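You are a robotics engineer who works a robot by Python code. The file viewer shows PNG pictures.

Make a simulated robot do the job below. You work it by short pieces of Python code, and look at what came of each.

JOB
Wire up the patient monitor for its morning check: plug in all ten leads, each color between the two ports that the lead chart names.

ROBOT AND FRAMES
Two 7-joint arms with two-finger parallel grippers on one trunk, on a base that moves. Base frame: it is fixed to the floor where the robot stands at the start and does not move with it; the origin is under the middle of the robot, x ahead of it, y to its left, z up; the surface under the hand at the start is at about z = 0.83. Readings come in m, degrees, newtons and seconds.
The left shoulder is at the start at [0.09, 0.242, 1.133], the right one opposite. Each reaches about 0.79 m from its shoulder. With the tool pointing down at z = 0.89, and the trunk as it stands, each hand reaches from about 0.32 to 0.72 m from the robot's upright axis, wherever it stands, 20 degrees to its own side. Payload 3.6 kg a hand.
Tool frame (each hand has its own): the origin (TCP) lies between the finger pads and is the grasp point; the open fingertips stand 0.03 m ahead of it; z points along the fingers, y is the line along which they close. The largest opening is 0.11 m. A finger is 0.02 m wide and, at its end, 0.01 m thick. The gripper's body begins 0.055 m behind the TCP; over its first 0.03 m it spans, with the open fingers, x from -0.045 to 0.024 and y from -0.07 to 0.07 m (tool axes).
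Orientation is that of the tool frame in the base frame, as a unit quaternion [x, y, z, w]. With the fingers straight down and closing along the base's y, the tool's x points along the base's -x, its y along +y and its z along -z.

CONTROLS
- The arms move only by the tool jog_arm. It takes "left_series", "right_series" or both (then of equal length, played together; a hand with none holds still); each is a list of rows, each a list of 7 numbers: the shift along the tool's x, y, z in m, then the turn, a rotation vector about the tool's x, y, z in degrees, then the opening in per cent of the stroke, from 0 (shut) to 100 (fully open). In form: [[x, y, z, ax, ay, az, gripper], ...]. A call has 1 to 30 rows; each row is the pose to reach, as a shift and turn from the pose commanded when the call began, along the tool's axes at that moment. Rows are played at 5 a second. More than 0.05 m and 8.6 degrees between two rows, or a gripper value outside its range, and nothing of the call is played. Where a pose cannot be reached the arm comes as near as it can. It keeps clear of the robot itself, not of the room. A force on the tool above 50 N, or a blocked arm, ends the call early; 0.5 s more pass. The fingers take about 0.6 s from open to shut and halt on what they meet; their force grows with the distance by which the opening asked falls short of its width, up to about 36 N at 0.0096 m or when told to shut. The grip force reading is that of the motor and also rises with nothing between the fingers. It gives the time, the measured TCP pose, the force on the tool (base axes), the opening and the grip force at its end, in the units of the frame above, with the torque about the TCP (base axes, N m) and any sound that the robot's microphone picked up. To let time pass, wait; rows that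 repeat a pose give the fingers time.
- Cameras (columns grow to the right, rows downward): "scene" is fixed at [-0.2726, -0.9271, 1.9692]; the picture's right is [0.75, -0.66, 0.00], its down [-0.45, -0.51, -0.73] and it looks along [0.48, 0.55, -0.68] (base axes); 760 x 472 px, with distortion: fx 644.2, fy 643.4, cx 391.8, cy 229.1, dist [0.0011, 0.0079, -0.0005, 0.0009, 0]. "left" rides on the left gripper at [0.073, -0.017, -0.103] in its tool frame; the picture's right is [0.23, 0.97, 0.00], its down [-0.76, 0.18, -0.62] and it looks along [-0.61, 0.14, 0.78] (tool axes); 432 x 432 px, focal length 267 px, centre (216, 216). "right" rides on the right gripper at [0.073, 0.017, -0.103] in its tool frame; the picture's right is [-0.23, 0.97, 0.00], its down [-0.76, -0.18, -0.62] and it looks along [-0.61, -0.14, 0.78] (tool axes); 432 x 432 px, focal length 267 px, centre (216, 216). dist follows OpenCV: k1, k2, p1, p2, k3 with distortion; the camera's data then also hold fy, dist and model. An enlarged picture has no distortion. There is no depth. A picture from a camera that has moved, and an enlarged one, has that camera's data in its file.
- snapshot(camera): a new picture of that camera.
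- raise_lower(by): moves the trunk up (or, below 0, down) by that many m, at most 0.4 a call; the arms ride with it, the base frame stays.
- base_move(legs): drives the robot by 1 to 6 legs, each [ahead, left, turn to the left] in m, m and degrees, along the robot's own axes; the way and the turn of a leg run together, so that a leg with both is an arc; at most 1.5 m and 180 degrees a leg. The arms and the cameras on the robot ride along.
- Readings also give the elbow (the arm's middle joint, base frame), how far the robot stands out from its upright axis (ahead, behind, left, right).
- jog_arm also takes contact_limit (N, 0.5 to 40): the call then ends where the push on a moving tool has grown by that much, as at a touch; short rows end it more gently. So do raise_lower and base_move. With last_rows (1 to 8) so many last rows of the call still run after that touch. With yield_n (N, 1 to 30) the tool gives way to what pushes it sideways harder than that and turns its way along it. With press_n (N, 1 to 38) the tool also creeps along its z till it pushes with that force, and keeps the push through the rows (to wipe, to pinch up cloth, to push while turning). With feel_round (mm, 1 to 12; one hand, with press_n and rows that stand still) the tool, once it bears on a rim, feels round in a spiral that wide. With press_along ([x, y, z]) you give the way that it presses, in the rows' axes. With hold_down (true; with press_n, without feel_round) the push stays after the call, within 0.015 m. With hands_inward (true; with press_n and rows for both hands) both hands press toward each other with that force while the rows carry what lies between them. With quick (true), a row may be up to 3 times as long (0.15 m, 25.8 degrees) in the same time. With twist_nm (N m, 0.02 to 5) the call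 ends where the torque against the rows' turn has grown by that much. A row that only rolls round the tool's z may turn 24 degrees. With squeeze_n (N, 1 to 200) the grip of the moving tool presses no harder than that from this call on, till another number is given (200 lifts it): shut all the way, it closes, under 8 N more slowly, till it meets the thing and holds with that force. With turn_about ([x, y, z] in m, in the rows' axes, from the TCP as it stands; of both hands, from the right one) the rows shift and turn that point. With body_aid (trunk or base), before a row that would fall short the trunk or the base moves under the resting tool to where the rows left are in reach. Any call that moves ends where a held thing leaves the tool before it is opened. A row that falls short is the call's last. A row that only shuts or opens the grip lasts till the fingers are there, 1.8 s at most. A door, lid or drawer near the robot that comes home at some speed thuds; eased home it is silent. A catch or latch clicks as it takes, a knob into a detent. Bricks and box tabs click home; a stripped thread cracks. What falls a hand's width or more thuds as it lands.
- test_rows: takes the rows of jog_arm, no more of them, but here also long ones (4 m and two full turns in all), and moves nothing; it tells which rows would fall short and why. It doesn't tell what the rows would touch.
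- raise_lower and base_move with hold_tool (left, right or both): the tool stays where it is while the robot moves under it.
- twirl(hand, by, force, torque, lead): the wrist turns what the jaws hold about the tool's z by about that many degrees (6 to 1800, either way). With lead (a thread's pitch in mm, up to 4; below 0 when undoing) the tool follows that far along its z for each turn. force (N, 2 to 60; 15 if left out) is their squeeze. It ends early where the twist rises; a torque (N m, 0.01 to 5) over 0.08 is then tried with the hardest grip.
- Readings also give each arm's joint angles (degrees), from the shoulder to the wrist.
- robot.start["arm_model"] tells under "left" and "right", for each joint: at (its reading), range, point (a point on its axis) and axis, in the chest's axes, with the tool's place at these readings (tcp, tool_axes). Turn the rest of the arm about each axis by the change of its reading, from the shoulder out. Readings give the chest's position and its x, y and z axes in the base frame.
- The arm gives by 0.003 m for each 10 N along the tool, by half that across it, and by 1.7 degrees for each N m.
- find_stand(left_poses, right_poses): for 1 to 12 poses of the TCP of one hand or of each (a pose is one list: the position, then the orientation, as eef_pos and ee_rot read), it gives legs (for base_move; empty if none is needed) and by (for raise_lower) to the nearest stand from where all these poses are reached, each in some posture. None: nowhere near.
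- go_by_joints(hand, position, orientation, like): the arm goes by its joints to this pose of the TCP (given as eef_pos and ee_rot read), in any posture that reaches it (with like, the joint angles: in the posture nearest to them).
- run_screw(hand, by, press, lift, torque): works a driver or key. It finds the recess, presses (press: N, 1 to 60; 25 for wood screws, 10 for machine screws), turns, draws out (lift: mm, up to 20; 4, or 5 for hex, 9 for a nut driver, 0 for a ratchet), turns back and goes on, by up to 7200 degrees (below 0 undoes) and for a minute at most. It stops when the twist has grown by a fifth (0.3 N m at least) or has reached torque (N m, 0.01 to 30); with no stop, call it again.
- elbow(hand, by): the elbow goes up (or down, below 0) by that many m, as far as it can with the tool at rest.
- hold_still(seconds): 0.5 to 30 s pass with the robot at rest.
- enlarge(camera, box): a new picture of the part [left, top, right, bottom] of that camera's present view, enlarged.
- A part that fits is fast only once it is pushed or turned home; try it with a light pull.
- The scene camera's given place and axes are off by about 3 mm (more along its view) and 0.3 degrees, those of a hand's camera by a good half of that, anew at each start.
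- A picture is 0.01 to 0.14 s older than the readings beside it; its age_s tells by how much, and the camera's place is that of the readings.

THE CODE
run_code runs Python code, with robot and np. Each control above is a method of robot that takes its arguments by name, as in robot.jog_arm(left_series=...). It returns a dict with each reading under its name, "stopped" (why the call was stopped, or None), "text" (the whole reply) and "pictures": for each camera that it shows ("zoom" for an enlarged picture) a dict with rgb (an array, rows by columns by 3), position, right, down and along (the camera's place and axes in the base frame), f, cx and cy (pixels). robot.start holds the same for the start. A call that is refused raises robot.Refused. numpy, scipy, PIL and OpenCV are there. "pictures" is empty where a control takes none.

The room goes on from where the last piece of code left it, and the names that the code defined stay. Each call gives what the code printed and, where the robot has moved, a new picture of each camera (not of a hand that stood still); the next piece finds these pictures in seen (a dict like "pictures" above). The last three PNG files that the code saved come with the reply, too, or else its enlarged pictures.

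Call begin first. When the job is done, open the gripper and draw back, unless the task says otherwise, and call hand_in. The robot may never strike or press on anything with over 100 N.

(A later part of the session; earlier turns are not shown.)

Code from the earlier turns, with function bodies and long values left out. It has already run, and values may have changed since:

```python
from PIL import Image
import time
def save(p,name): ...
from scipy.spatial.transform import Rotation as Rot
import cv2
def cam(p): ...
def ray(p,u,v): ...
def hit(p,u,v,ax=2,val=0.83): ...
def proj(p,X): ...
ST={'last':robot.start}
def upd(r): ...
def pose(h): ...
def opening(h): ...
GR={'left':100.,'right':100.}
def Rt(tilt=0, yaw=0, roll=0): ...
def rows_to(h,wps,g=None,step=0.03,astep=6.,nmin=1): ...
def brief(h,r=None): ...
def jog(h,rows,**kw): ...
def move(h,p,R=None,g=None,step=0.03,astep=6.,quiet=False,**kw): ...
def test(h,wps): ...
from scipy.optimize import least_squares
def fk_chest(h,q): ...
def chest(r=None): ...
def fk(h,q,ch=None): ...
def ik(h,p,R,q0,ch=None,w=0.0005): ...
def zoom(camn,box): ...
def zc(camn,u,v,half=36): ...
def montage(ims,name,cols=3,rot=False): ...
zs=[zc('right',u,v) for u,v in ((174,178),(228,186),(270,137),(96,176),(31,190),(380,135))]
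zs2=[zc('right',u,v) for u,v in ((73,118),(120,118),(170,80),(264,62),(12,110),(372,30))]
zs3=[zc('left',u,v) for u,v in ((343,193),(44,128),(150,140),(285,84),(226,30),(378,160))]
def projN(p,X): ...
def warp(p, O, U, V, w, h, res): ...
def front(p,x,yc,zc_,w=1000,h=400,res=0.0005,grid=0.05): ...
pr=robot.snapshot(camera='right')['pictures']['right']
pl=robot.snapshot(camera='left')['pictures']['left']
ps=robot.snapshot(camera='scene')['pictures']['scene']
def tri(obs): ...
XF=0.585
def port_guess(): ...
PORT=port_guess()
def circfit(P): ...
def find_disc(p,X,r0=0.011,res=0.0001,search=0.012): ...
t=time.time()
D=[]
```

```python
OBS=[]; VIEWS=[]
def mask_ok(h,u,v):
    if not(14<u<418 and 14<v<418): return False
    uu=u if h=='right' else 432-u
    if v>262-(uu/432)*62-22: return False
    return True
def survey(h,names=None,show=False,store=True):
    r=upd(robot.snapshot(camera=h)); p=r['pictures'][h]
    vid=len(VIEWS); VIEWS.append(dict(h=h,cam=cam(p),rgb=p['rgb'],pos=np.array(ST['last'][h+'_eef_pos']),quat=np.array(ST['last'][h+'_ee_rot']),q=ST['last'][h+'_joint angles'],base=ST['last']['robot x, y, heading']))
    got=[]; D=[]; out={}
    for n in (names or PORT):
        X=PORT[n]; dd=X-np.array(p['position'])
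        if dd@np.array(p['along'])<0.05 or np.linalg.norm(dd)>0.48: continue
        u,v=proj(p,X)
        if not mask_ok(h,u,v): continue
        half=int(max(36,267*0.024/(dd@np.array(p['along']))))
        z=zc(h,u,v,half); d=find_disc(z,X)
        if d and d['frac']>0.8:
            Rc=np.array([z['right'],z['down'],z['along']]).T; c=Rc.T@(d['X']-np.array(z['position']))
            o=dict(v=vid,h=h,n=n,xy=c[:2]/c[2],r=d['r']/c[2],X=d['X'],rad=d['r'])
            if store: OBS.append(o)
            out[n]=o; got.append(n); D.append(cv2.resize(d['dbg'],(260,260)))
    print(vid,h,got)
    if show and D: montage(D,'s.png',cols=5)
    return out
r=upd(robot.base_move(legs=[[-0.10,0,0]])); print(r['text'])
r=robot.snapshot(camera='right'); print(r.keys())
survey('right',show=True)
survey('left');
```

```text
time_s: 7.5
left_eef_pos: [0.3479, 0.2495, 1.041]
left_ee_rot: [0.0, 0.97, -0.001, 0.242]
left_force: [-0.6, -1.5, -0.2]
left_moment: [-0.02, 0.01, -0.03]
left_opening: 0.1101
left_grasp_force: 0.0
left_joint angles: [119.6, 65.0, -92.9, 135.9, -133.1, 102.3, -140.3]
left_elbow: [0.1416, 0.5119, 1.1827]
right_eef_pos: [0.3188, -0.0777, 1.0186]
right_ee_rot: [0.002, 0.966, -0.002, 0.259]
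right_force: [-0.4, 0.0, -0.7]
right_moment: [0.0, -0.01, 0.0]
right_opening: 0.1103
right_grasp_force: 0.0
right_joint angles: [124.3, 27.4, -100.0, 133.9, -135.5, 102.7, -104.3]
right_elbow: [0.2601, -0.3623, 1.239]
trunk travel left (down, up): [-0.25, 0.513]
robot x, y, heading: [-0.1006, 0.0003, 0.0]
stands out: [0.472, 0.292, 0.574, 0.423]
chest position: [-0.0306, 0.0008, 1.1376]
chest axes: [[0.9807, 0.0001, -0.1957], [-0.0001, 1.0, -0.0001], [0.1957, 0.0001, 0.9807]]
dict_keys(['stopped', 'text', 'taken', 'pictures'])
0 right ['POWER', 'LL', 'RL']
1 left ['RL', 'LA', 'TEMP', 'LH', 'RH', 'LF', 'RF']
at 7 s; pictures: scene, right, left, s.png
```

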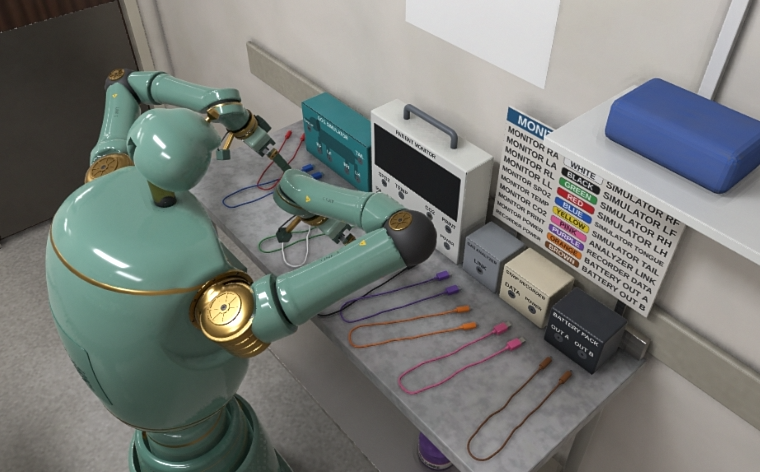

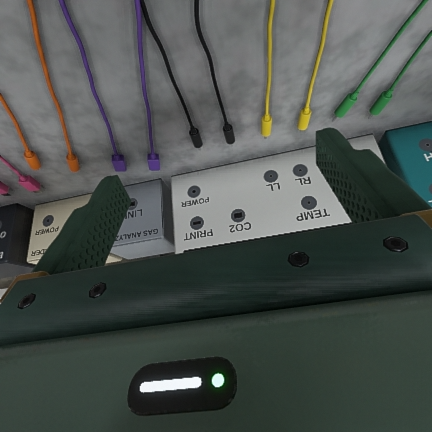

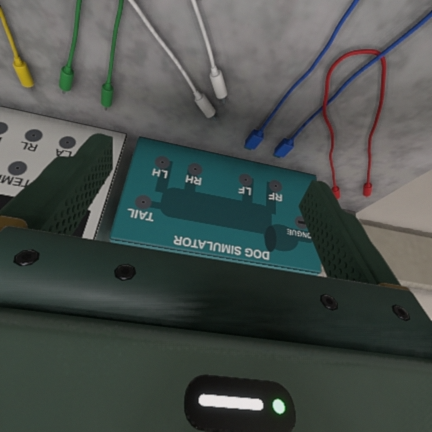

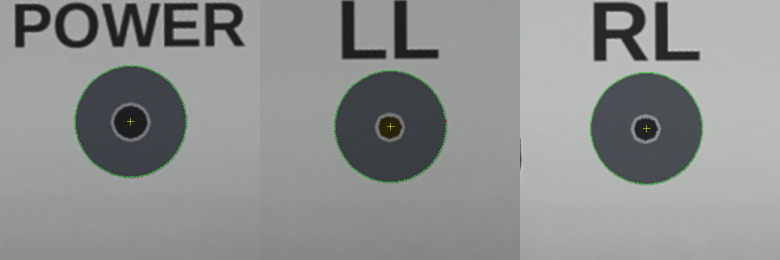

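```python
def mask_ok(h,u,v):
    if not(14<u<418 and 14<v<418): return False
    uu=u if h=='right' else 432-u
    return v<272-(uu/432)*62-12
t=time.time()
move('left',(0.36,0.36,1.04),Rt(28))
for p,R in [((0.44,-0.08,1.0),Rt(30)),((0.50,-0.05,0.96),Rt(30)),((0.50,0.03,0.94),Rt(35,20)),((0.48,-0.12,0.95),Rt(20,-25)),((0.46,-0.10,0.98),Rt(45,0,-20)),((0.46,-0.06,0.98),Rt(40,10,25))]:
    print(test('right',[(p,R)]))
    move('right',p,R); survey('right')
print(time.time()-t)
```

```text
L t=8.8 p=[0.3621 0.3601 1.0385] tilt=27.9 yaw=0.1 roll=-0.1 F=[0.4 0.  0.3] open=0.1101 gf=0.0 stop=None
every row is in reach
R t=10.2 p=[ 0.4416 -0.0789  1.    ] tilt=29.7 yaw=-0.1 roll=-0.2 F=[-0.1  1.1  0. ] open=0.1103 gf=0.0 stop=None
2 right ['POWER', 'PRINT', 'CO2', 'LL', 'LA', 'RA', 'LINK', 'DATA', 'SPO2']
every row is in reach
R t=11.6 p=[ 0.4971 -0.0502  0.9592] tilt=30.0 yaw=-0.2 roll=0.1 F=[-0.1  0.4  0.4] open=0.1103 gf=0.0 stop=None
3 right ['CO2', 'LL', 'RL', 'LA', 'RA', 'LINK', 'SPO2']
every row is in reach
R t=13.1 p=[0.5018 0.029  0.9412] tilt=35.0 yaw=20.5 roll=0.2 F=[-0.5  0.6 -0.3] open=0.1103 gf=0.0 stop=None
4 right ['CO2', 'LL', 'RL', 'LA', 'RA', 'TEMP', 'SPO2', 'RH']
every row is in reach
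R t=15.8 p=[ 0.478  -0.1189  0.9508] tilt=20.3 yaw=-25.1 roll=-0.2 F=[ 0.  -0.6  0.3] open=0.1103 gf=0.0 stop=None
5 right ['POWER', 'LL', 'LINK']
every row is in reach
R t=17.8 p=[ 0.4583 -0.1     0.9796] tilt=46.8 yaw=-0.1 roll=-19.9 F=[0.2 0.5 0.2] open=0.1103 gf=0.1 stop=None
6 right ['POWER', 'PRINT', 'CO2', 'LL', 'RL', 'LINK', 'DATA']
every row is in reach
R t=19.9 p=[ 0.4625 -0.0605  0.9809] tilt=42.9 yaw=10.2 roll=25.2 F=[-0.1 -0.4 -0.4] open=0.1103 gf=0.0 stop=None
7 right ['CO2', 'LL', 'RL', 'LA', 'RA', 'TEMP', 'SPO2', 'LH', 'RH', 'TAIL']
46.66327261924744
at 20 s; pictures: scene, right, left, 131_zoom.png, 132_zoom.png, 133_zoom.png
```

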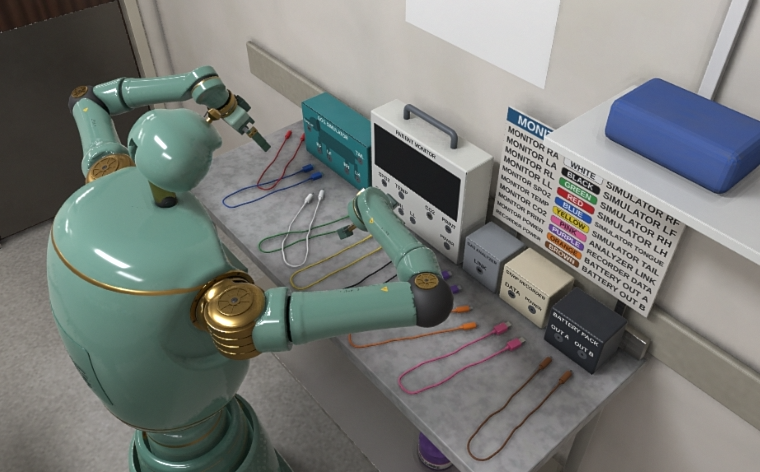

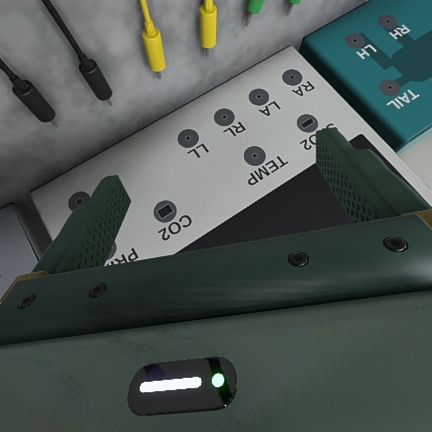

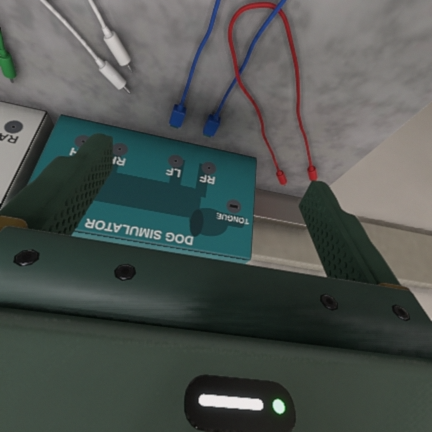

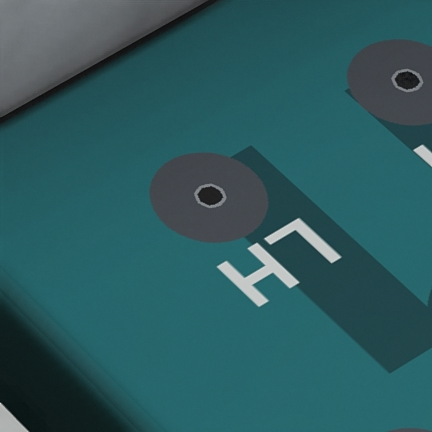

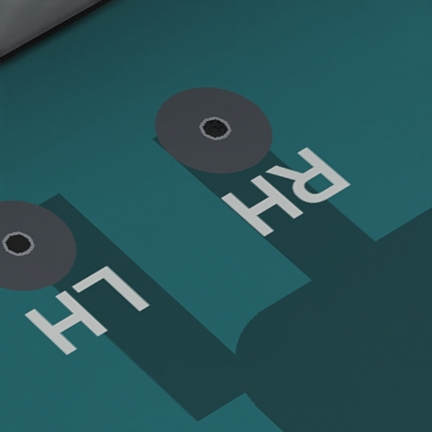

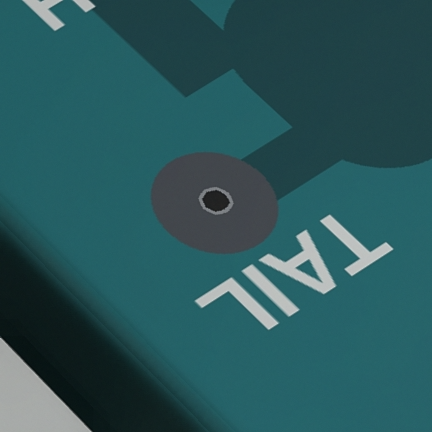

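```python
def camRp(c): 
    R=np.array([c['right'],c['down'],c['along']]).T; u,_,vt=np.linalg.svd(R); return u@vt,np.array(c['position'])
# nominal mounts from the readings
NOM={}
for h in ('right','left'):
    Rs=[];ts=[]
    for V in VIEWS:
        if V['h']!=h: continue
        Rc,pc=camRp(V['cam']); Rtl=Rot.from_quat(V['quat']).as_matrix()
        Rs.append(Rtl.T@Rc); ts.append(Rtl.T@(pc-V['pos']))
    print(h,np.array(ts)); m=Rot.from_matrix(Rs).mean(); print([(m.inv()*Rot.from_matrix(x)).as_rotvec(degrees=True).round(3) for x in Rs]); print(m.as_matrix().T)
    NOM[h]=(m.as_matrix(),np.mean(ts,0))
def BA(sp=0.001,sr=0.15,views=None,verbose=True):
    views=views if views is not None else sorted({o['v'] for o in OBS})
    obs=[o for o in OBS if o['v'] in views]; names=sorted({o['n'] for o in obs})
    vi={v:i for i,v in enumerate(views)}; ni={n:i for i,n in enumerate(names)}
    C=[camRp(VIEWS[v]['cam']) for v in views]; hs=[0 if VIEWS[v]['h']=='right' else 1 for v in views]
    ov=np.array([vi[o['v']] for o in obs]); on=np.array([ni[o['n']] for o in obs]); xy=np.array([o['xy'] for o in obs]); rr=np.array([o['r'] for o in obs])
    RC=np.array([c[0] for c in C]); PC=np.array([c[1] for c in C]); hs=np.array(hs); TP=np.array([VIEWS[v]['pos'] for v in views])
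    nv=len(views); nn=len(names)
    def un(x): return x[:12].reshape(2,6),x[12:12+3*nn].reshape(nn,3),x[12+3*nn:12+3*nn+6*nv].reshape(nv,6),x[-1]
    def f(x,raw=False):
        M,L,E,rad=un(x)
        dR=Rot.from_rotvec(np.radians(E[:,3:])).as_matrix()
        R=dR@RC@Rot.from_rotvec(np.radians(M[hs,3:])).as_matrix()
        P=TP+np.einsum('nij,nj->ni',dR,PC-TP+np.einsum('nij,nj->ni',RC,M[hs,:3]*1e-3))+E[:,:3]*1e-3
        c=np.einsum('nji,nj->ni',R[ov],L[on]*1e-3-P[ov])
        e=(c[:,:2]/c[:,2:]-xy); er=(rad*1e-3/c[:,2]-rr)/rr
        if raw: return e,er
        return np.r_[e.ravel()/2e-4,er/0.004,(E[:,:3]/(sp*1e3)).ravel(),(E[:,3:]/sr).ravel(),(M[:,:3]/2).ravel(),(M[:,3:]/0.2).ravel(),(rad-11)/0.2]
    x0=np.r_[np.zeros(12),np.array([PORT[n] for n in names]).ravel()*1e3,np.zeros(6*nv),11]
    s=least_squares(f,x0,loss='soft_l1',f_scale=3); M,L,E,rad=un(s.x); e,er=f(s.x,True)
    cov=np.linalg.inv(s.jac.T@s.jac); sd=np.sqrt(np.diag(cov))
    if verbose:
        print('mount',M,'\nsd',sd[:12].reshape(2,6),'rad',rad,'rms',e.std(),er.std())
        for n in names: print(n,L[ni[n]].round(2),sd[12+3*ni[n]:15+3*ni[n]].round(2),(on==ni[n]).sum())
        for v in views: print(v,VIEWS[v]['h'],E[vi[v]].round(2))
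    return M,{n:L[ni[n]]*1e-3 for n in names},{v:E[vi[v]] for v in views}
M,L,E=BA()
```

```text
right [[ 0.0726  0.0158 -0.1032]
 [ 0.0742  0.0173 -0.1038]
 [ 0.0713  0.0167 -0.1014]
 [ 0.0739  0.0169 -0.1018]
 [ 0.0733  0.0167 -0.1021]
 [ 0.0724  0.0169 -0.1031]
 [ 0.0736  0.0157 -0.1034]]
[array([ 0.152,  0.114, -0.157]), array([-0.016, -0.057, -0.018]), array([0.113, 0.074, 0.037]), array([-0.117, -0.189, -0.075]), array([-0.036,  0.026,  0.013]), array([-0.029,  0.103,  0.149]), array([-0.068, -0.07 ,  0.052])]
[[-0.2274  0.9738  0.0008]
 [-0.761  -0.1772 -0.6241]
 [-0.6076 -0.1425  0.7814]]
left [[ 0.0718 -0.0152 -0.1023]]
[array([0., 0., 0.])]
[[ 0.2277  0.9737 -0.002 ]
 [-0.7606  0.1766 -0.6247]
 [-0.608   0.1438  0.7808]]
mount [[ 1.1972  1.3746 -0.7636  0.0912 -0.0708  0.1376]
 [ 0.8278 -1.5489  0.251   0.14    0.0133 -0.1151]] 
sd [[1.0538 1.2126 1.1182 0.1298 0.1406 0.137 ]
 [1.6204 1.5167 1.4043 0.1666 0.1668 0.1506]] rad 11.101794122038497 rms 2.695276937538971e-05 0.0020548030275404586
CO2 [584.07 -86.64 923.55] [1.67 1.21 1.32] 5
DATA [ 584.97 -363.48  868.08] [1.98 2.08 1.7 ] 2
LA [584.06  63.75 868.07] [1.68 1.24 1.41] 5
LF [583.23 329.66 868.26] [2.28 1.97 1.83] 1
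LH [584.05 199.24 867.9 ] [1.74 1.51 1.49] 2
LINK [ 584.65 -262.64  868.14] [1.83 1.66 1.56] 4
LL [584.09 -26.53 868.18] [1.68 1.19 1.41] 7
POWER [ 584.45 -152.05  868.12] [1.73 1.35 1.46] 4
PRINT [ 584.15 -151.86  923.6 ] [1.73 1.33 1.36] 2
RA [584.05 109.12 868.01] [1.72 1.32 1.44] 4
RF [584.13 380.25 867.61] [2.32 2.19 1.89] 1
RH [584.03 249.42 867.85] [1.8  1.67 1.54] 3
RL [584.07  18.62 868.13] [1.69 1.2  1.41] 6
SPO2 [584.1   85.99 923.32] [1.69 1.25 1.33] 4
TAIL [584.62 186.82 938.09] [1.99 1.82 1.4 ] 1
TEMP [584.01  18.65 923.44] [1.66 1.17 1.3 ] 3
0 right [ 0.47  0.16  0.14  0.07 -0.04 -0.  ]
1 left [-0.13  0.14 -0.39 -0.07  0.05  0.02]
2 right [ 0.18 -0.6  -0.31 -0.01  0.01 -0.01]
3 right [-0.78 -0.27  0.88 -0.05 -0.11  0.01]
4 right [-0.36  0.81  0.74 -0.03  0.02  0.14]
5 right [ 0.47  0.13  0.37 -0.09 -0.03  0.01]
6 right [ 0.41 -0.32 -0.89  0.24  0.14 -0.33]
7 right [-0.28 -0.03 -0.52 -0.03 -0.    0.06]
at 20 s; pictures: none, as the robot has not moved
```

```python
def relcam(h,r,p):
    Rc,pc=camRp(p); Rtl=Rot.from_quat(r[h+'_ee_rot']).as_matrix(); return Rtl.T@(pc-np.array(r[h+'_eef_pos'])),Rot.from_matrix(NOM[h][0].T@Rtl.T@Rc).as_rotvec(degrees=True)
for i in range(3):
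    r=upd(robot.hold_still(seconds=0.5)); p=robot.snapshot(camera='right')['pictures']['right']
    print(r['time_s'],r['right_eef_pos'],r['right_ee_rot'],r['right_joint angles'],p['position'],relcam('right',r,p))
for i in range(6):
    r=jog('right',[[0,0.002*(-1)**i,0,0,0,0,100]]*2); print(r['pictures'].keys())
    p=robot.snapshot(camera='right')['pictures']['right']
    print(r['time_s'],r['right_eef_pos'],r['right_ee_rot'],p['position'],relcam('right',r,p), r['left_eef_pos'])
    r=upd(robot.hold_still(seconds=0.5)); p=robot.snapshot(camera='right')['pictures']['right']
    print(r['time_s'],r['right_eef_pos'],r['right_ee_rot'],p['position'],relcam('right',r,p), r['left_eef_pos'])
```

```text
20.4 [0.4624, -0.0602, 0.9811] [-0.006, 0.92, 0.233, 0.316] [104.0, 38.8, -96.6, 114.8, -142.0, 60.1, -106.7] [ 0.3413 -0.0813  1.0164] (array([ 0.0734,  0.0153, -0.1036]), array([0.0727, 0.065 , 0.0552]))
20.9 [0.4624, -0.0602, 0.9811] [-0.006, 0.92, 0.233, 0.316] [104.0, 38.8, -96.7, 114.8, -142.0, 60.1, -106.7] [ 0.3413 -0.0813  1.0164] (array([ 0.0734,  0.0153, -0.1036]), array([0.0724, 0.0651, 0.0512]))
21.4 [0.4624, -0.0602, 0.9811] [-0.006, 0.92, 0.233, 0.316] [104.0, 38.8, -96.7, 114.8, -142.0, 60.1, -106.7] [ 0.3413 -0.0813  1.0164] (array([ 0.0734,  0.0153, -0.1036]), array([0.0746, 0.0635, 0.0512]))
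dict_keys([])
21.9 [0.4602, -0.0582, 0.9803] [-0.006, 0.92, 0.233, 0.316] [ 0.3407 -0.0788  1.0165] (array([ 0.0717,  0.0159, -0.1031]), array([ 0.1051,  0.1194, -0.0298])) [0.3623, 0.3601, 1.0388]
22.4 [0.4602, -0.0583, 0.9802] [-0.006, 0.92, 0.233, 0.316] [ 0.3407 -0.0789  1.0164] (array([ 0.0717,  0.0159, -0.1031]), array([ 0.1051,  0.119 , -0.0314])) [0.3623, 0.3601, 1.0388]
dict_keys([])
22.9 [0.4607, -0.0607, 0.9804] [-0.006, 0.92, 0.233, 0.316] [ 0.3416 -0.0803  1.0174] (array([ 0.071 ,  0.0171, -0.1029]), array([ 0.2048,  0.1386, -0.047 ])) [0.3623, 0.3599, 1.0389]
23.4 [0.4607, -0.0606, 0.9804] [-0.006, 0.92, 0.233, 0.316] [ 0.3416 -0.0802  1.0174] (array([ 0.071 ,  0.0171, -0.1029]), array([ 0.2055,  0.1312, -0.0485])) [0.3623, 0.36, 1.0389]
dict_keys([])
24.1 [0.4612, -0.059, 0.9801] [-0.006, 0.92, 0.233, 0.316] [ 0.3417 -0.0784  1.0175] (array([ 0.0712,  0.0175, -0.1034]), array([0.2105, 0.0585, 0.1124])) [0.3623, 0.36, 1.0389]
24.6 [0.4612, -0.059, 0.9801] [-0.006, 0.92, 0.233, 0.316] [ 0.3417 -0.0785  1.0175] (array([ 0.0711,  0.0174, -0.1034]), array([0.2105, 0.0585, 0.1124])) [0.3623, 0.36, 1.0389]
dict_keys([])
25.3 [0.4611, -0.0604, 0.98] [-0.006, 0.92, 0.233, 0.316] [ 0.3428 -0.0799  1.0176] (array([ 0.0701,  0.0173, -0.1029]), array([0.1081, 0.1461, 0.087 ])) [0.3623, 0.3601, 1.0388]
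25.8 [0.461, -0.0604, 0.98] [-0.006, 0.92, 0.233, 0.316] [ 0.3427 -0.0799  1.0176] (array([ 0.0701,  0.0173, -0.1029]), array([0.1084, 0.1464, 0.0925])) [0.3623, 0.36, 1.0389]
dict_keys([])
26.3 [0.4613, -0.0582, 0.9816] [-0.006, 0.92, 0.233, 0.316] [ 0.341  -0.0782  1.0172] (array([ 0.0728,  0.0163, -0.1028]), array([0.2527, 0.2022, 0.0285])) [0.3623, 0.3601, 1.0388]
26.8 [0.4613, -0.0583, 0.9815] [-0.006, 0.92, 0.233, 0.316] [ 0.341  -0.0783  1.0171] (array([ 0.0728,  0.0163, -0.1028]), array([0.2585, 0.1904, 0.0277])) [0.3623, 0.3601, 1.0388]
dict_keys([])
27.4 [0.4613, -0.0606, 0.9803] [-0.006, 0.92, 0.233, 0.316] [ 0.3425 -0.0785  1.0172] (array([ 0.0711,  0.0185, -0.102 ]), array([ 0.2103,  0.097 , -0.0563])) [0.3623, 0.36, 1.0389]
27.9 [0.4613, -0.0606, 0.9802] [-0.006, 0.92, 0.233, 0.316] [ 0.3425 -0.0785  1.0172] (array([ 0.071 ,  0.0186, -0.102 ]), array([ 0.2045,  0.0986, -0.0562])) [0.3623, 0.36, 1.0389]
at 28 s; pictures: scene
```

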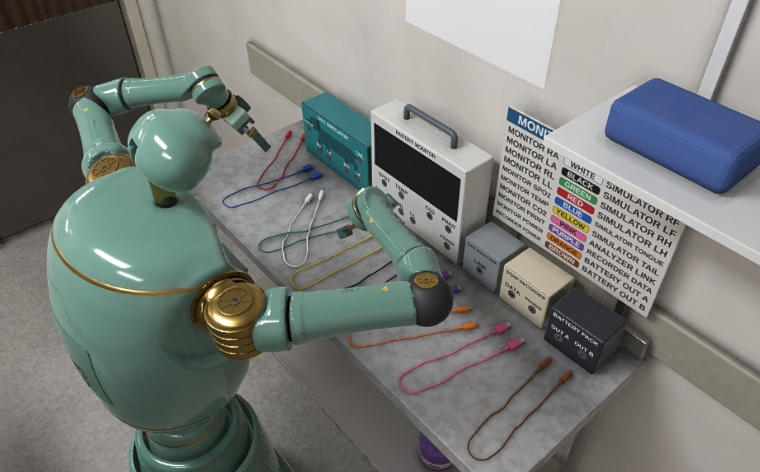

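```python
def meas(h,r=None):
    r=r or ST['last']; return np.array(r[h+'_eef_pos'],float), Rot.from_quat(r[h+'_ee_rot']).as_matrix()
CMD={h:meas(h) for h in ('left','right')}
def pose(h): return CMD[h]
def blend(A,B,k):
    return A[0]+k*(B[0]-A[0]), A[1]@Rot.from_rotvec(k*Rot.from_matrix(A[1].T@B[1]).as_rotvec()).as_matrix()
def jog(h,rows,gain=None,**kw):
    p0,Rr=CMD[h]
    r=upd(robot.jog_arm(**{h+'_series':rows},**kw)); GR[h]=rows[-1][6]
    e=np.array(rows[-1]); pred=(p0+Rr@e[:3],Rr@Rot.from_rotvec(e[3:6],degrees=True).as_matrix()); m=meas(h)
    if gain is None: gain=0.25 if np.linalg.norm(e[:3])>0.03 else 0.0
    if r['stopped'] or 'press_n' in kw or 'yield_n' in kw: CMD[h]=m
    elif np.linalg.norm(m[0]-pred[0])>0.004 and np.linalg.norm(r[h+'_force'])<3:
        print('  ! off by',m[0]-pred[0]); CMD[h]=m
    else: CMD[h]=blend(pred,m,gain)
    extra=[l for l in r['text'].split('\n') if not l.startswith(('time_s','left_','right_','trunk travel','robot x','stands out','chest ','right joints allow','left joints allow'))]
    if extra: print('  >',' | '.join(extra))
    return r
def ang(R):
    z=R[:,2]; y=R[:,1]
    yaw=np.degrees(np.arctan2(-y[0],y[1])); roll=np.degrees(np.arcsin(y[2]))
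    Q=(Rot.from_euler('z',yaw,degrees=True).as_matrix()@Rot.from_euler('x',roll,degrees=True).as_matrix()).T@z
    return np.degrees(np.arctan2(Q[0],-Q[2])),yaw,roll
def brief(h,r=None):
    r=r or ST['last']; p,R=meas(h); t,y,ro=ang(R)
    print(f"{h[0].upper()} t={r['time_s']:.1f} p={p} tilt={t:.1f} yaw={y:.1f} roll={ro:.1f} F={np.array(r[h+'_force'])} open={r[h+'_opening']:.4f} gf={r[h+'_grasp_force']} stop={r['stopped']}")
def blank(): Image.new('RGB',(8,8)).save('z.png')
_sv=survey
def survey2(h,**kw):
    o=_sv(h,**kw); VIEWS[-1]['cmd']=CMD[h]; return o
for n in L: PORT[n]=L[n].copy()
PORT['OUTA']=np.array([0.585,-0.52,0.868]); PORT['OUTB']=np.array([0.585,-0.585,0.868])
for p,R in [((0.46,-0.10,0.98),Rt(30,0,0)),((0.47,-0.26,0.96),Rt(30,0,0)),((0.46,-0.36,0.96),Rt(30,-15,0))]:
    print(test('right',[(p,R)]))
    move('right',p,R); survey2('right')
montage([front(robot.snapshot(camera='right')['pictures']['right'],0.585,-0.42,0.9)],'a.png')
```

```text
every row is in reach
R t=29.2 p=[ 0.4608 -0.1002  0.9795] tilt=29.8 yaw=0.1 roll=-0.0 F=[ 0.6  0.1 -0.1] open=0.1103 gf=0.1 stop=None
8 right ['POWER', 'PRINT', 'CO2', 'LL', 'LA', 'LINK']
every row is in reach
R t=31.0 p=[ 0.4697 -0.2598  0.9617] tilt=29.8 yaw=0.1 roll=-0.0 F=[ 0.2 -1.3  0.7] open=0.1103 gf=0.1 stop=None
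9 right ['LINK', 'RPOWER']
every row is in reach
R t=32.4 p=[ 0.4587 -0.3613  0.96  ] tilt=30.0 yaw=-14.7 roll=0.0 F=[ 0.4 -0.5  0.4] open=0.1103 gf=0.1 stop=None
10 right ['LINK', 'DATA', 'RPOWER']
at 32 s; pictures: scene, right, a.png
```

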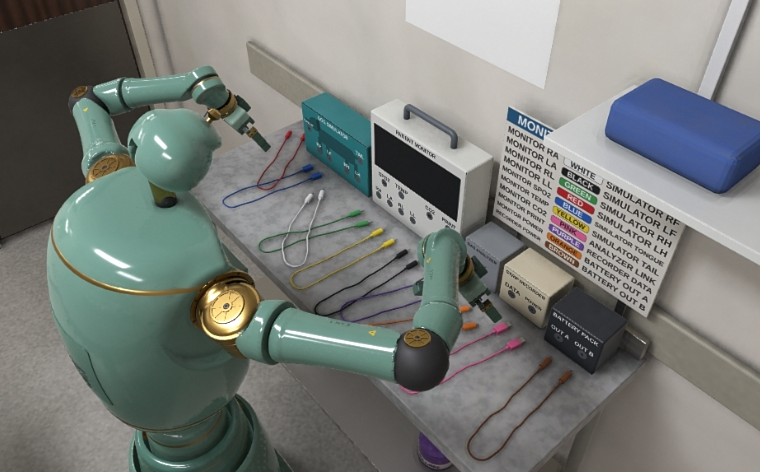

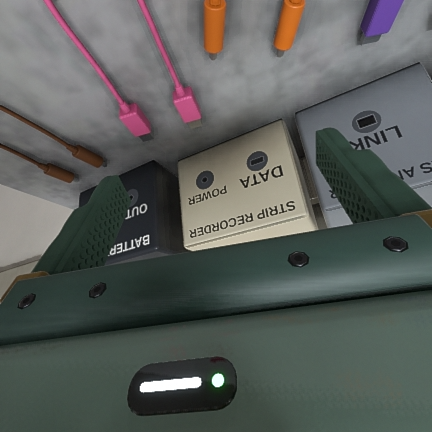

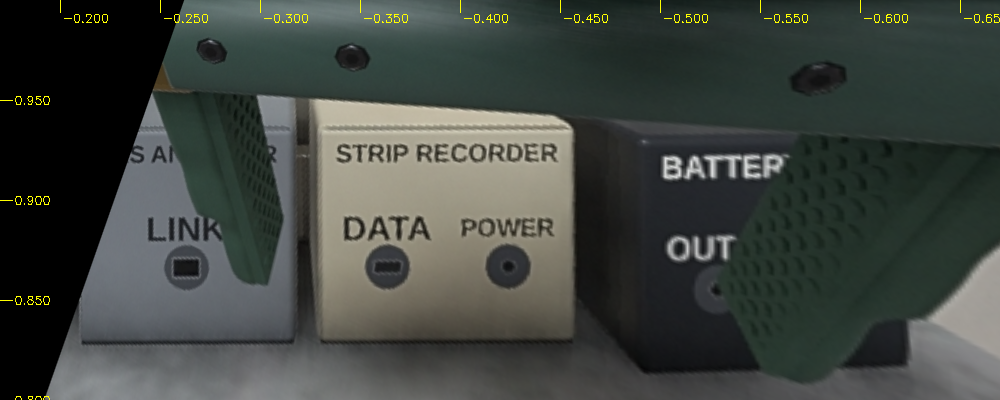

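```python
p=robot.snapshot(camera='right')['pictures']['right']
o=np.array(p['position']); X=np.array([0.585,-0.528,0.8555]); X=o+(X-o)*(o[2]-0.867)/(o[2]-X[2]); print(X)
PORT['OUTA']=X.copy(); PORT['OUTB']=X+[0,-0.063,0]
for p,R in [((0.45,-0.43,0.96),Rt(30,-15,0)),((0.43,-0.48,0.97),Rt(35,-10,0)),((0.44,-0.36,0.98),Rt(35,-30,0)),((0.42,-0.36,1.0),Rt(35,0,0))]:
    print(test('right',[(p,R)]))
    move('right',p,R); o=survey2('right',show=True)
    for n in ('OUTA','OUTB'):
        if n in o: PORT[n]=o[n]['X']; print(n,o[n]['X'],o[n]['rad'])
```

```text
[ 0.5682 -0.5125  0.867 ]
every row is in reach
R t=33.4 p=[ 0.4488 -0.4298  0.9605] tilt=30.0 yaw=-14.6 roll=0.1 F=[0.  0.4 0. ] open=0.1103 gf=0.1 stop=None
11 right ['RPOWER', 'OUTA', 'OUTB']
OUTA [ 0.5682 -0.5111  0.8662] 0.011108957726929148
OUTB [ 0.5682 -0.57    0.8676] 0.01104069004513266
every row is in reach
R t=34.4 p=[ 0.4292 -0.4801  0.971 ] tilt=35.0 yaw=-9.9 roll=-0.1 F=[-0.6 -0.8  0.1] open=0.1103 gf=0.0 stop=None
12 right ['DATA', 'RPOWER', 'OUTA', 'OUTB']
OUTA [ 0.5682 -0.5132  0.8647] 0.011223889626085294
OUTB [ 0.5682 -0.5732  0.8654] 0.011186071660858263
every row is in reach
R t=35.8 p=[ 0.4415 -0.3597  0.9787] tilt=35.2 yaw=-30.2 roll=-0.0 F=[ 1.   0.1 -0.7] open=0.1103 gf=0.1 stop=None
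13 right ['LINK', 'DATA', 'RPOWER']
every row is in reach
R t=37.5 p=[ 0.4217 -0.358   1.0017] tilt=34.9 yaw=-0.1 roll=-0.3 F=[ 0.3 -0.5 -0.3] open=0.1103 gf=0.1 stop=None
14 right ['POWER', 'LINK', 'DATA', 'RPOWER', 'OUTA', 'OUTB']
OUTA [ 0.5682 -0.5114  0.8682] 0.01103042506781905
OUTB [ 0.5682 -0.5701  0.8695] 0.01100214000369744
at 37 s; pictures: scene, right, s.png
```

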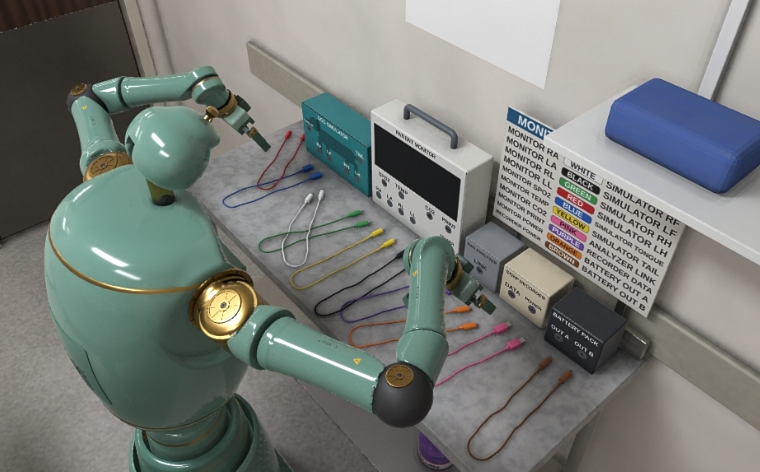

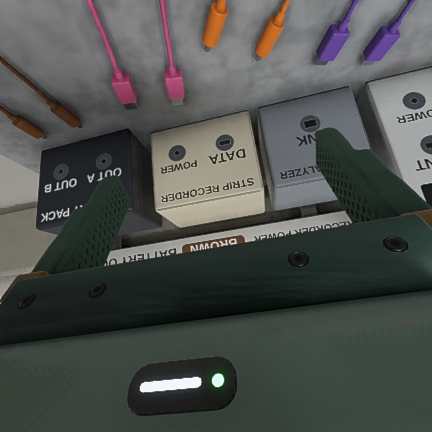

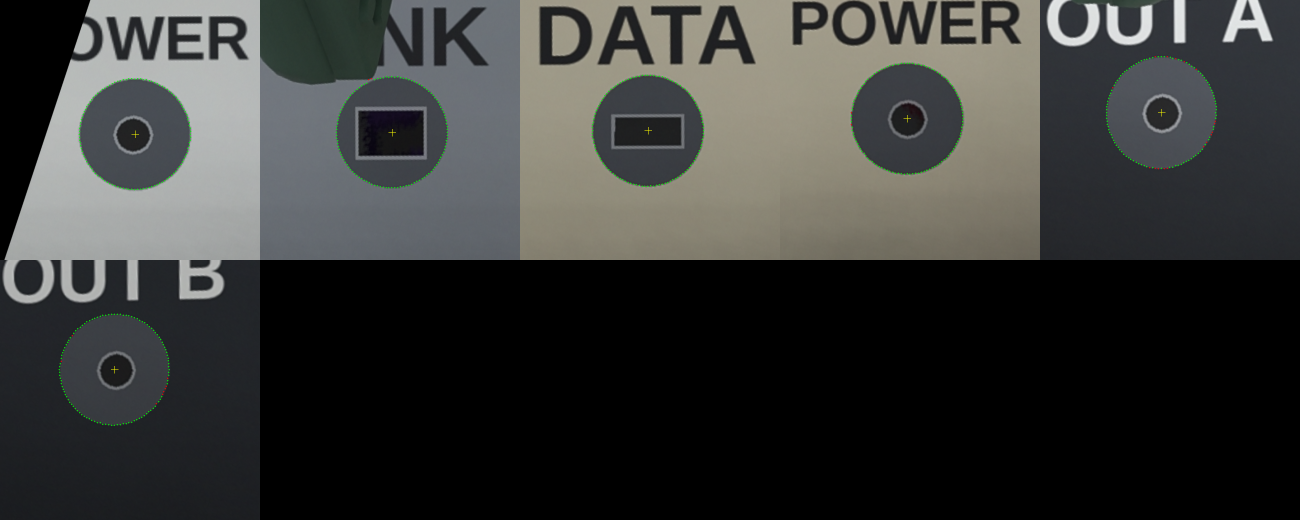

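```python
for p,R in [((0.44,0.30,1.0),Rt(30)),((0.50,0.33,0.95),Rt(30,0,0)),((0.48,0.30,0.96),Rt(35,25)),((0.48,0.20,0.95),Rt(20,-25)),((0.46,0.16,0.98),Rt(45,0,-22)),((0.46,0.12,0.98),Rt(40,10,25)),((0.50,0.06,0.94),Rt(30,0,0)),((0.45,0.0,0.98),Rt(30,-15,0))]:
    tx=test('left',[(p,R)])
    if 'every' not in tx: print(tx); continue
    move('left',p,R); survey2('left')
blank()
```

```text
L t=38.8 p=[0.4396 0.2996 0.9992] tilt=29.9 yaw=0.3 roll=0.4 F=[-0.3  1.  -0.7] open=0.1101 gf=0.1 stop=None
15 left ['RA', 'RH', 'LF', 'RF']
L t=39.8 p=[0.5019 0.3324 0.9494] tilt=30.0 yaw=0.1 roll=0.2 F=[0.2 0.1 0. ] open=0.1101 gf=0.0 stop=None
16 left ['LH', 'LF', 'RF']
L t=41.7 p=[0.4811 0.301  0.9608] tilt=34.8 yaw=25.2 roll=0.1 F=[ 0.7 -0.2  0.7] open=0.1101 gf=0.1 stop=None
17 left ['LH', 'RH', 'LF', 'RF', 'TONGUE']
L t=43.9 p=[0.4798 0.1996 0.9488] tilt=20.3 yaw=-25.1 roll=0.1 F=[ 0.3 -0.8 -0.1] open=0.1101 gf=0.0 stop=None
18 left ['LA', 'RA', 'LH', 'LF']
L t=45.9 p=[0.4591 0.1621 0.9812] tilt=45.1 yaw=0.1 roll=-21.9 F=[0.6 0.3 0.5] open=0.1101 gf=0.1 stop=None
19 left ['LL', 'RL', 'LA', 'RA', 'TEMP', 'SPO2', 'LH', 'LF', 'TAIL']
L t=48.2 p=[0.4602 0.1214 0.9788] tilt=39.7 yaw=9.7 roll=24.9 F=[-0.5  0.8  0.1] open=0.1101 gf=0.1 stop=None
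20 left ['LA', 'RA', 'SPO2', 'LH', 'RH', 'LF', 'RF', 'TAIL', 'TONGUE']
L t=49.6 p=[0.5001 0.0591 0.9399] tilt=30.1 yaw=0.4 roll=0.0 F=[ 0.2  0.2 -0.1] open=0.1101 gf=0.0 stop=None
21 left ['RL', 'LA', 'RA', 'TEMP', 'LH', 'RH']
L t=50.7 p=[ 0.4502 -0.0007  0.9805] tilt=30.0 yaw=-14.9 roll=0.2 F=[-0.2 -0.8 -0.8] open=0.1101 gf=0.0 stop=None
22 left ['CO2', 'LL', 'RL', 'LA', 'RA', 'LINK', 'TEMP']
at 51 s; pictures: scene, left, z.png
```

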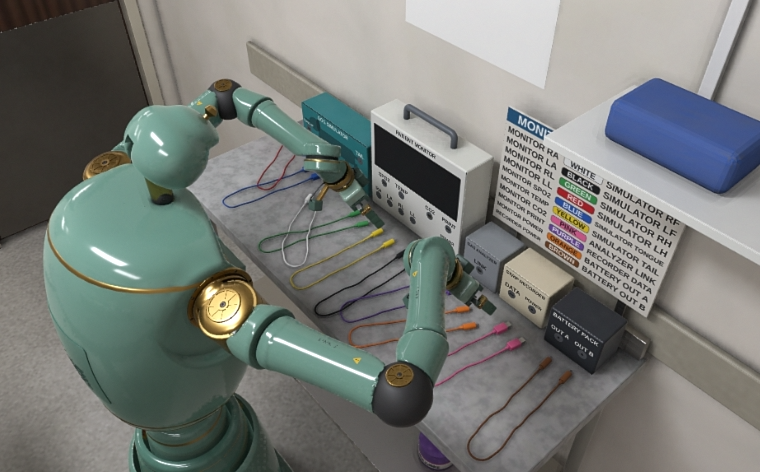

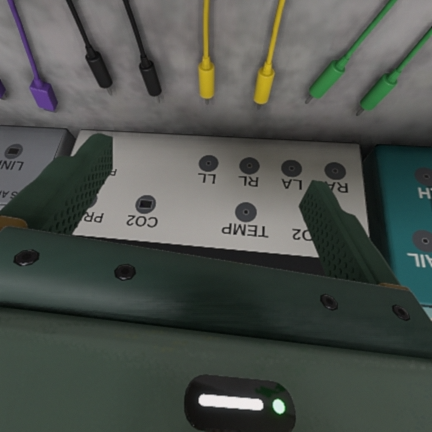

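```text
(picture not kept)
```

```python
MIR=np.diag([1,-1,1.])
def est_nom():
    Rs=[];ts=[]
    for V in VIEWS:
        Rc,pc=camRp(V['cam']); Rtl=Rot.from_quat(V['quat']).as_matrix(); R=Rtl.T@Rc; t=Rtl.T@(pc-V['pos'])
        if V['h']=='left': R=MIR@R@np.diag([-1,1,1.]); t=MIR@t
        Rs.append(R); ts.append(t)
    m=Rot.from_matrix(Rs).mean().as_matrix(); print(m.T,np.mean(ts,0),np.std(ts,0))
    return m
m=est_nom(); t=np.array([0.0728,0.0166,-0.1028])
NOM={'right':(m,t),'left':(MIR@m@np.diag([-1,1,1.]),MIR@t)}
def tool_from_cam(h,c,mount=None):
    Rm,tm=mount or NOM[h]; Rc,pc=camRp(c); R=Rc@Rm.T; return pc-R@tm,R
def prior(V):
    a=(V['pos'],Rot.from_quat(V['quat']).as_matrix()); b=tool_from_cam(V['h'],V['cam']); return blend(a,b,0.5)
def BA2(sp=0.5,sr=0.1,verbose=True):
    views=sorted({o['v'] for o in OBS}); obs=OBS; names=sorted({o['n'] for o in obs})
    vi={v:i for i,v in enumerate(views)}; ni={n:i for i,n in enumerate(names)}
    PR=[prior(VIEWS[v]) for v in views]; hs=np.array([0 if VIEWS[v]['h']=='right' else 1 for v in views])
    ov=np.array([vi[o['v']] for o in obs]); on=np.array([ni[o['n']] for o in obs]); xy=np.array([o['xy'] for o in obs]); rr=np.array([o['r'] for o in obs])
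    TP=np.array([a[0] for a in PR]); TR=np.array([a[1] for a in PR]); nv=len(views); nn=len(names)
    NR=np.array([NOM['right'][0],NOM['left'][0]]); NT=np.array([NOM['right'][1],NOM['left'][1]])
    def un(x): return x[:12].reshape(2,6),x[12:12+3*nn].reshape(nn,3),x[12+3*nn:12+3*nn+6*nv].reshape(nv,6),x[-1]
    def mounts(M): return Rot.from_rotvec(np.radians(M[:,3:])).as_matrix()@NR,NT+M[:,:3]*1e-3
    def f(x,raw=False):
        M,L,E,rad=un(x); MR,MT=mounts(M)
        Rw=Rot.from_rotvec(np.radians(E[:,3:])).as_matrix()@TR
        R=Rw@MR[hs]; P=TP+E[:,:3]*1e-3+np.einsum('nij,nj->ni',Rw,MT[hs])
        c=np.einsum('nji,nj->ni',R[ov],L[on]*1e-3-P[ov])
        e=(c[:,:2]/c[:,2:]-xy); er=(rad*1e-3/c[:,2]-rr)/rr
        if raw: return e,er
        return np.r_[e.ravel()/1e-4,er/0.003,(E[:,:3]/sp).ravel(),(E[:,3:]/sr).ravel(),(M[:,:3]/2).ravel(),(M[:,3:]/0.25).ravel(),(rad-11)/0.2]
    x0=np.r_[np.zeros(12),np.array([PORT[n] for n in names]).ravel()*1e3,np.zeros(6*nv),11]
    s=least_squares(f,x0,loss='soft_l1',f_scale=3); M,L,E,rad=un(s.x); e,er=f(s.x,True)
    sd=np.sqrt(np.diag(np.linalg.inv(s.jac.T@s.jac)))
    print('mount',M,'\nsd',sd[:12].reshape(2,6),'rad',rad,'rms',e.std(),er.std(),'E std',E.std(0))
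    if verbose:
        for n in names: print(n,L[ni[n]].round(2),(on==ni[n]).sum())
    MR,MT=mounts(M); TV={v:(TP[vi[v]]+E[vi[v],:3]*1e-3,Rot.from_rotvec(np.radians(E[vi[v],3:])).as_matrix()@TR[vi[v]]) for v in views}
    return {'right':(MR[0],MT[0]),'left':(MR[1],MT[1])},{n:L[ni[n]]*1e-3 for n in names},TV,rad*1e-3
MOUNT,L,TV,DRAD=BA2()
for n in L: PORT[n]=L[n].copy()
def dpose(A,B): return np.r_[(A[0]-B[0])*1e3,Rot.from_matrix(A[1]@B[1].T).as_rotvec(degrees=True)].round(2)
for v in TV:
    V=VIEWS[v]
    print(v,V['h'][0],'read',dpose((V['pos'],Rot.from_quat(V['quat']).as_matrix()),TV[v]),'cmd',dpose(V['cmd'],TV[v]) if 'cmd' in V else '')
```

```text
[[-0.2273  0.9738  0.0006]
 [-0.7615 -0.1773 -0.6235]
 [-0.6071 -0.1422  0.7818]] [ 0.0723  0.0168 -0.1029] [0.001  0.0009 0.001 ]
mount [[-0.3307  0.6788 -2.6943 -0.1091  0.0615  0.1782]
 [ 2.1969  1.6017 -1.2682  0.0392  0.1554 -0.1267]] 
sd [[0.5797 0.4532 0.5676 0.0531 0.0759 0.052 ]
 [0.6057 0.475  0.5642 0.0565 0.0791 0.0571]] rad 11.102191868222919 rms 2.077188949109835e-05 0.0024298801344033814 E std [0.5732 0.6972 0.4393 0.1248 0.0521 0.2352]
CO2 [583.06 -86.98 924.26] 7
DATA [ 582.91 -362.66  868.99] 6
LA [583.1   63.51 868.93] 11
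LF [583.04 329.56 868.96] 7
LH [583.09 199.06 868.93] 8
LINK [ 583.01 -262.49  868.95] 10
LL [583.01 -26.81 868.98] 10
OUTA [ 565.93 -511.16  868.65] 3
OUTB [ 567.44 -571.32  868.66] 3
POWER [ 583.16 -152.23  868.87] 6
PRINT [ 582.99 -152.14  924.28] 3
RA [583.12 108.9  868.92] 10
RF [583.1  379.92 868.91] 5
RH [583.04 249.22 868.96] 7
RL [583.05  18.35 868.96] 9
RPOWER [ 583.12 -422.76  868.86] 6
SPO2 [583.19  85.69 924.21] 6
TAIL [583.28 186.05 939.26] 3
TEMP [583.08  18.32 924.26] 6
TONGUE [583.15 423.21 924.16] 2
0 r read [-0.37  0.28  0.01  0.03 -0.04 -0.1 ] cmd 
1 l read [-2.37 -0.59  0.74 -0.    0.03  0.03] cmd 
2 r read [ 1.37  0.25  0.08  0.05 -0.04  0.1 ] cmd 
3 r read [-1.18  0.03 -0.34 -0.01  0.   -0.01] cmd 
4 r read [ 0.62 -0.78  0.28  0.13  0.11  0.06] cmd 
5 r read [-0.2   0.12  0.63  0.12  0.03  0.04] cmd 
6 r read [-0.84 -0.11  0.25 -0.38 -0.1   0.28] cmd 
7 r read [ 0.9   1.    0.5  -0.01 -0.01  0.08] cmd 
8 r read [ 0.29 -1.23 -1.67 -0.35  0.07 -0.23] cmd [-0.31 -1.08 -1.3  -0.33 -0.09 -0.32]
9 r read [-0.94 -0.25  0.09 -0.03 -0.02 -0.05] cmd [-0.71 -0.4  -1.19 -0.   -0.18 -0.13]
10 r read [-0.86 -0.86 -0.63 -0.1   0.01  0.03] cmd [ 0.12  0.11 -0.63 -0.11  0.04 -0.16]
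11 r read [-0.6   0.29 -0.81 -0.02 -0.    0.11] cmd [ 0.3   0.14 -1.18 -0.1   0.04 -0.19]
12 r read [-0.86 -0.46 -0.45  0.27  0.07 -0.12] cmd [-0.26 -0.39 -1.2   0.36  0.02 -0.18]
13 r read [ 0.39 -0.63 -1.05  0.09 -0.04 -0.09] cmd [-0.74 -0.86 -0.07  0.19  0.09  0.05]
14 r read [ 0.42  1.16  0.58 -0.   -0.12  0.04] cmd [-1.28 -0.84 -1.12  0.33 -0.21  0.14]
15 l read [-0.42 -0.28 -0.21  0.13  0.03  0.12] cmd [-0.12  0.02  0.39 -0.16 -0.04 -0.13]
16 l read [ 0.25  1.22  0.8  -0.03 -0.06 -0.03] cmd [-1.17 -0.58  1.25 -0.2  -0.05 -0.08]
17 l read [-0.12 -0.37  0.1  -0.09  0.05 -0.01] cmd [-0.95 -1.12 -0.5  -0.09 -0.08 -0.17]
18 l read [ 0.29 -1.91 -0.69 -0.15 -0.02 -1.03] cmd [ 0.44 -1.61  0.21 -0.16  0.21 -0.97]
19 l read [-0.88  0.65 -0.34  0.06 -0.09  0.05] cmd [-0.2  -0.93 -1.24 -0.02 -0.02 -0.09]
20 l read [ 0.15  2.01 -1.13 -0.    0.08  0.06] cmd [-0.    0.96 -0.23  0.11 -0.12  0.16]
21 l read [-0.97 -0.64  0.66 -0.04 -0.05  0.16] cmd [-1.05  0.04  0.73 -0.06  0.05 -0.12]
22 l read [ 0.7  -0.19 -0.    0.01  0.06  0.11] cmd [ 0.55  0.34 -0.38 -0.13  0.11  0.06]
at 51 s; pictures: none, as the robot has not moved
```

```python
OBS_ALL=list(OBS); OBS=[o for o in OBS if o['v']!=18]
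MOUNT,L,TV,DRAD=BA2(verbose=False)
for n in L: PORT[n]=L[n].copy()
def grip(h,g,n=1,**kw):
    return jog(h,[[0,0,0,0,0,0,float(g)]]*n,**kw)
def toolcam(h,p):
    Rm,tm=MOUNT[h]; q=dict(p); q['position']=tm; q['right'],q['down'],q['along']=Rm.T; return q
def setcam(h,p,T):
    Rm,tm=MOUNT[h]; q=dict(p); q['position']=T[0]+T[1]@tm; q['right'],q['down'],q['along']=(T[1]@Rm).T; return q
FP={}
for h in ('left','right'):
    ims=[]
    for g in (50,12,0):
        grip(h,g,3); upd(robot.hold_still(seconds=0.5)); o=opening(h)
        z=zoom(h,[126,90,306,270]); FP[h,g]=(toolcam(h,z),o); print(h,g,o,ST['last'][h+'_grasp_force'])
        im=np.array(z['rgb']).astype(np.uint8).copy(); q=FP[h,g][0]
        for s in (1,-1):
            P=[proj(q,(x,s*o/2,zz)) for x,zz in ((-0.01,0),(-0.01,0.03),(0.01,0.03),(0.01,0))]
            cv2.polylines(im,[np.round(np.array(P)-0.5).astype(np.int32)],False,(255,255,0),1)
        ims.append(im)
    montage(ims,h+'.png')
```

```text
mount [[-0.9954  0.8351 -2.5291 -0.1279  0.0463  0.1944]
 [ 1.3332  1.8839 -1.0861  0.0515  0.1289 -0.0783]] 
sd [[0.5948 0.4657 0.5704 0.0534 0.0768 0.0523]
 [0.624  0.5001 0.5739 0.0581 0.0816 0.0571]] rad 11.109836561567173 rms 2.0628802910102523e-05 0.0024088005695537995 E std [0.5449 0.5139 0.4214 0.1248 0.0539 0.1001]
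left 50 0.0555 0.1
left 12 0.0132 0.0
left 0 0.0 27.2
right 50 0.0557 0.1
right 12 0.0133 0.1
right 0 0.0 25.7
at 60 s; pictures: scene, right, left, left.png, right.png
```

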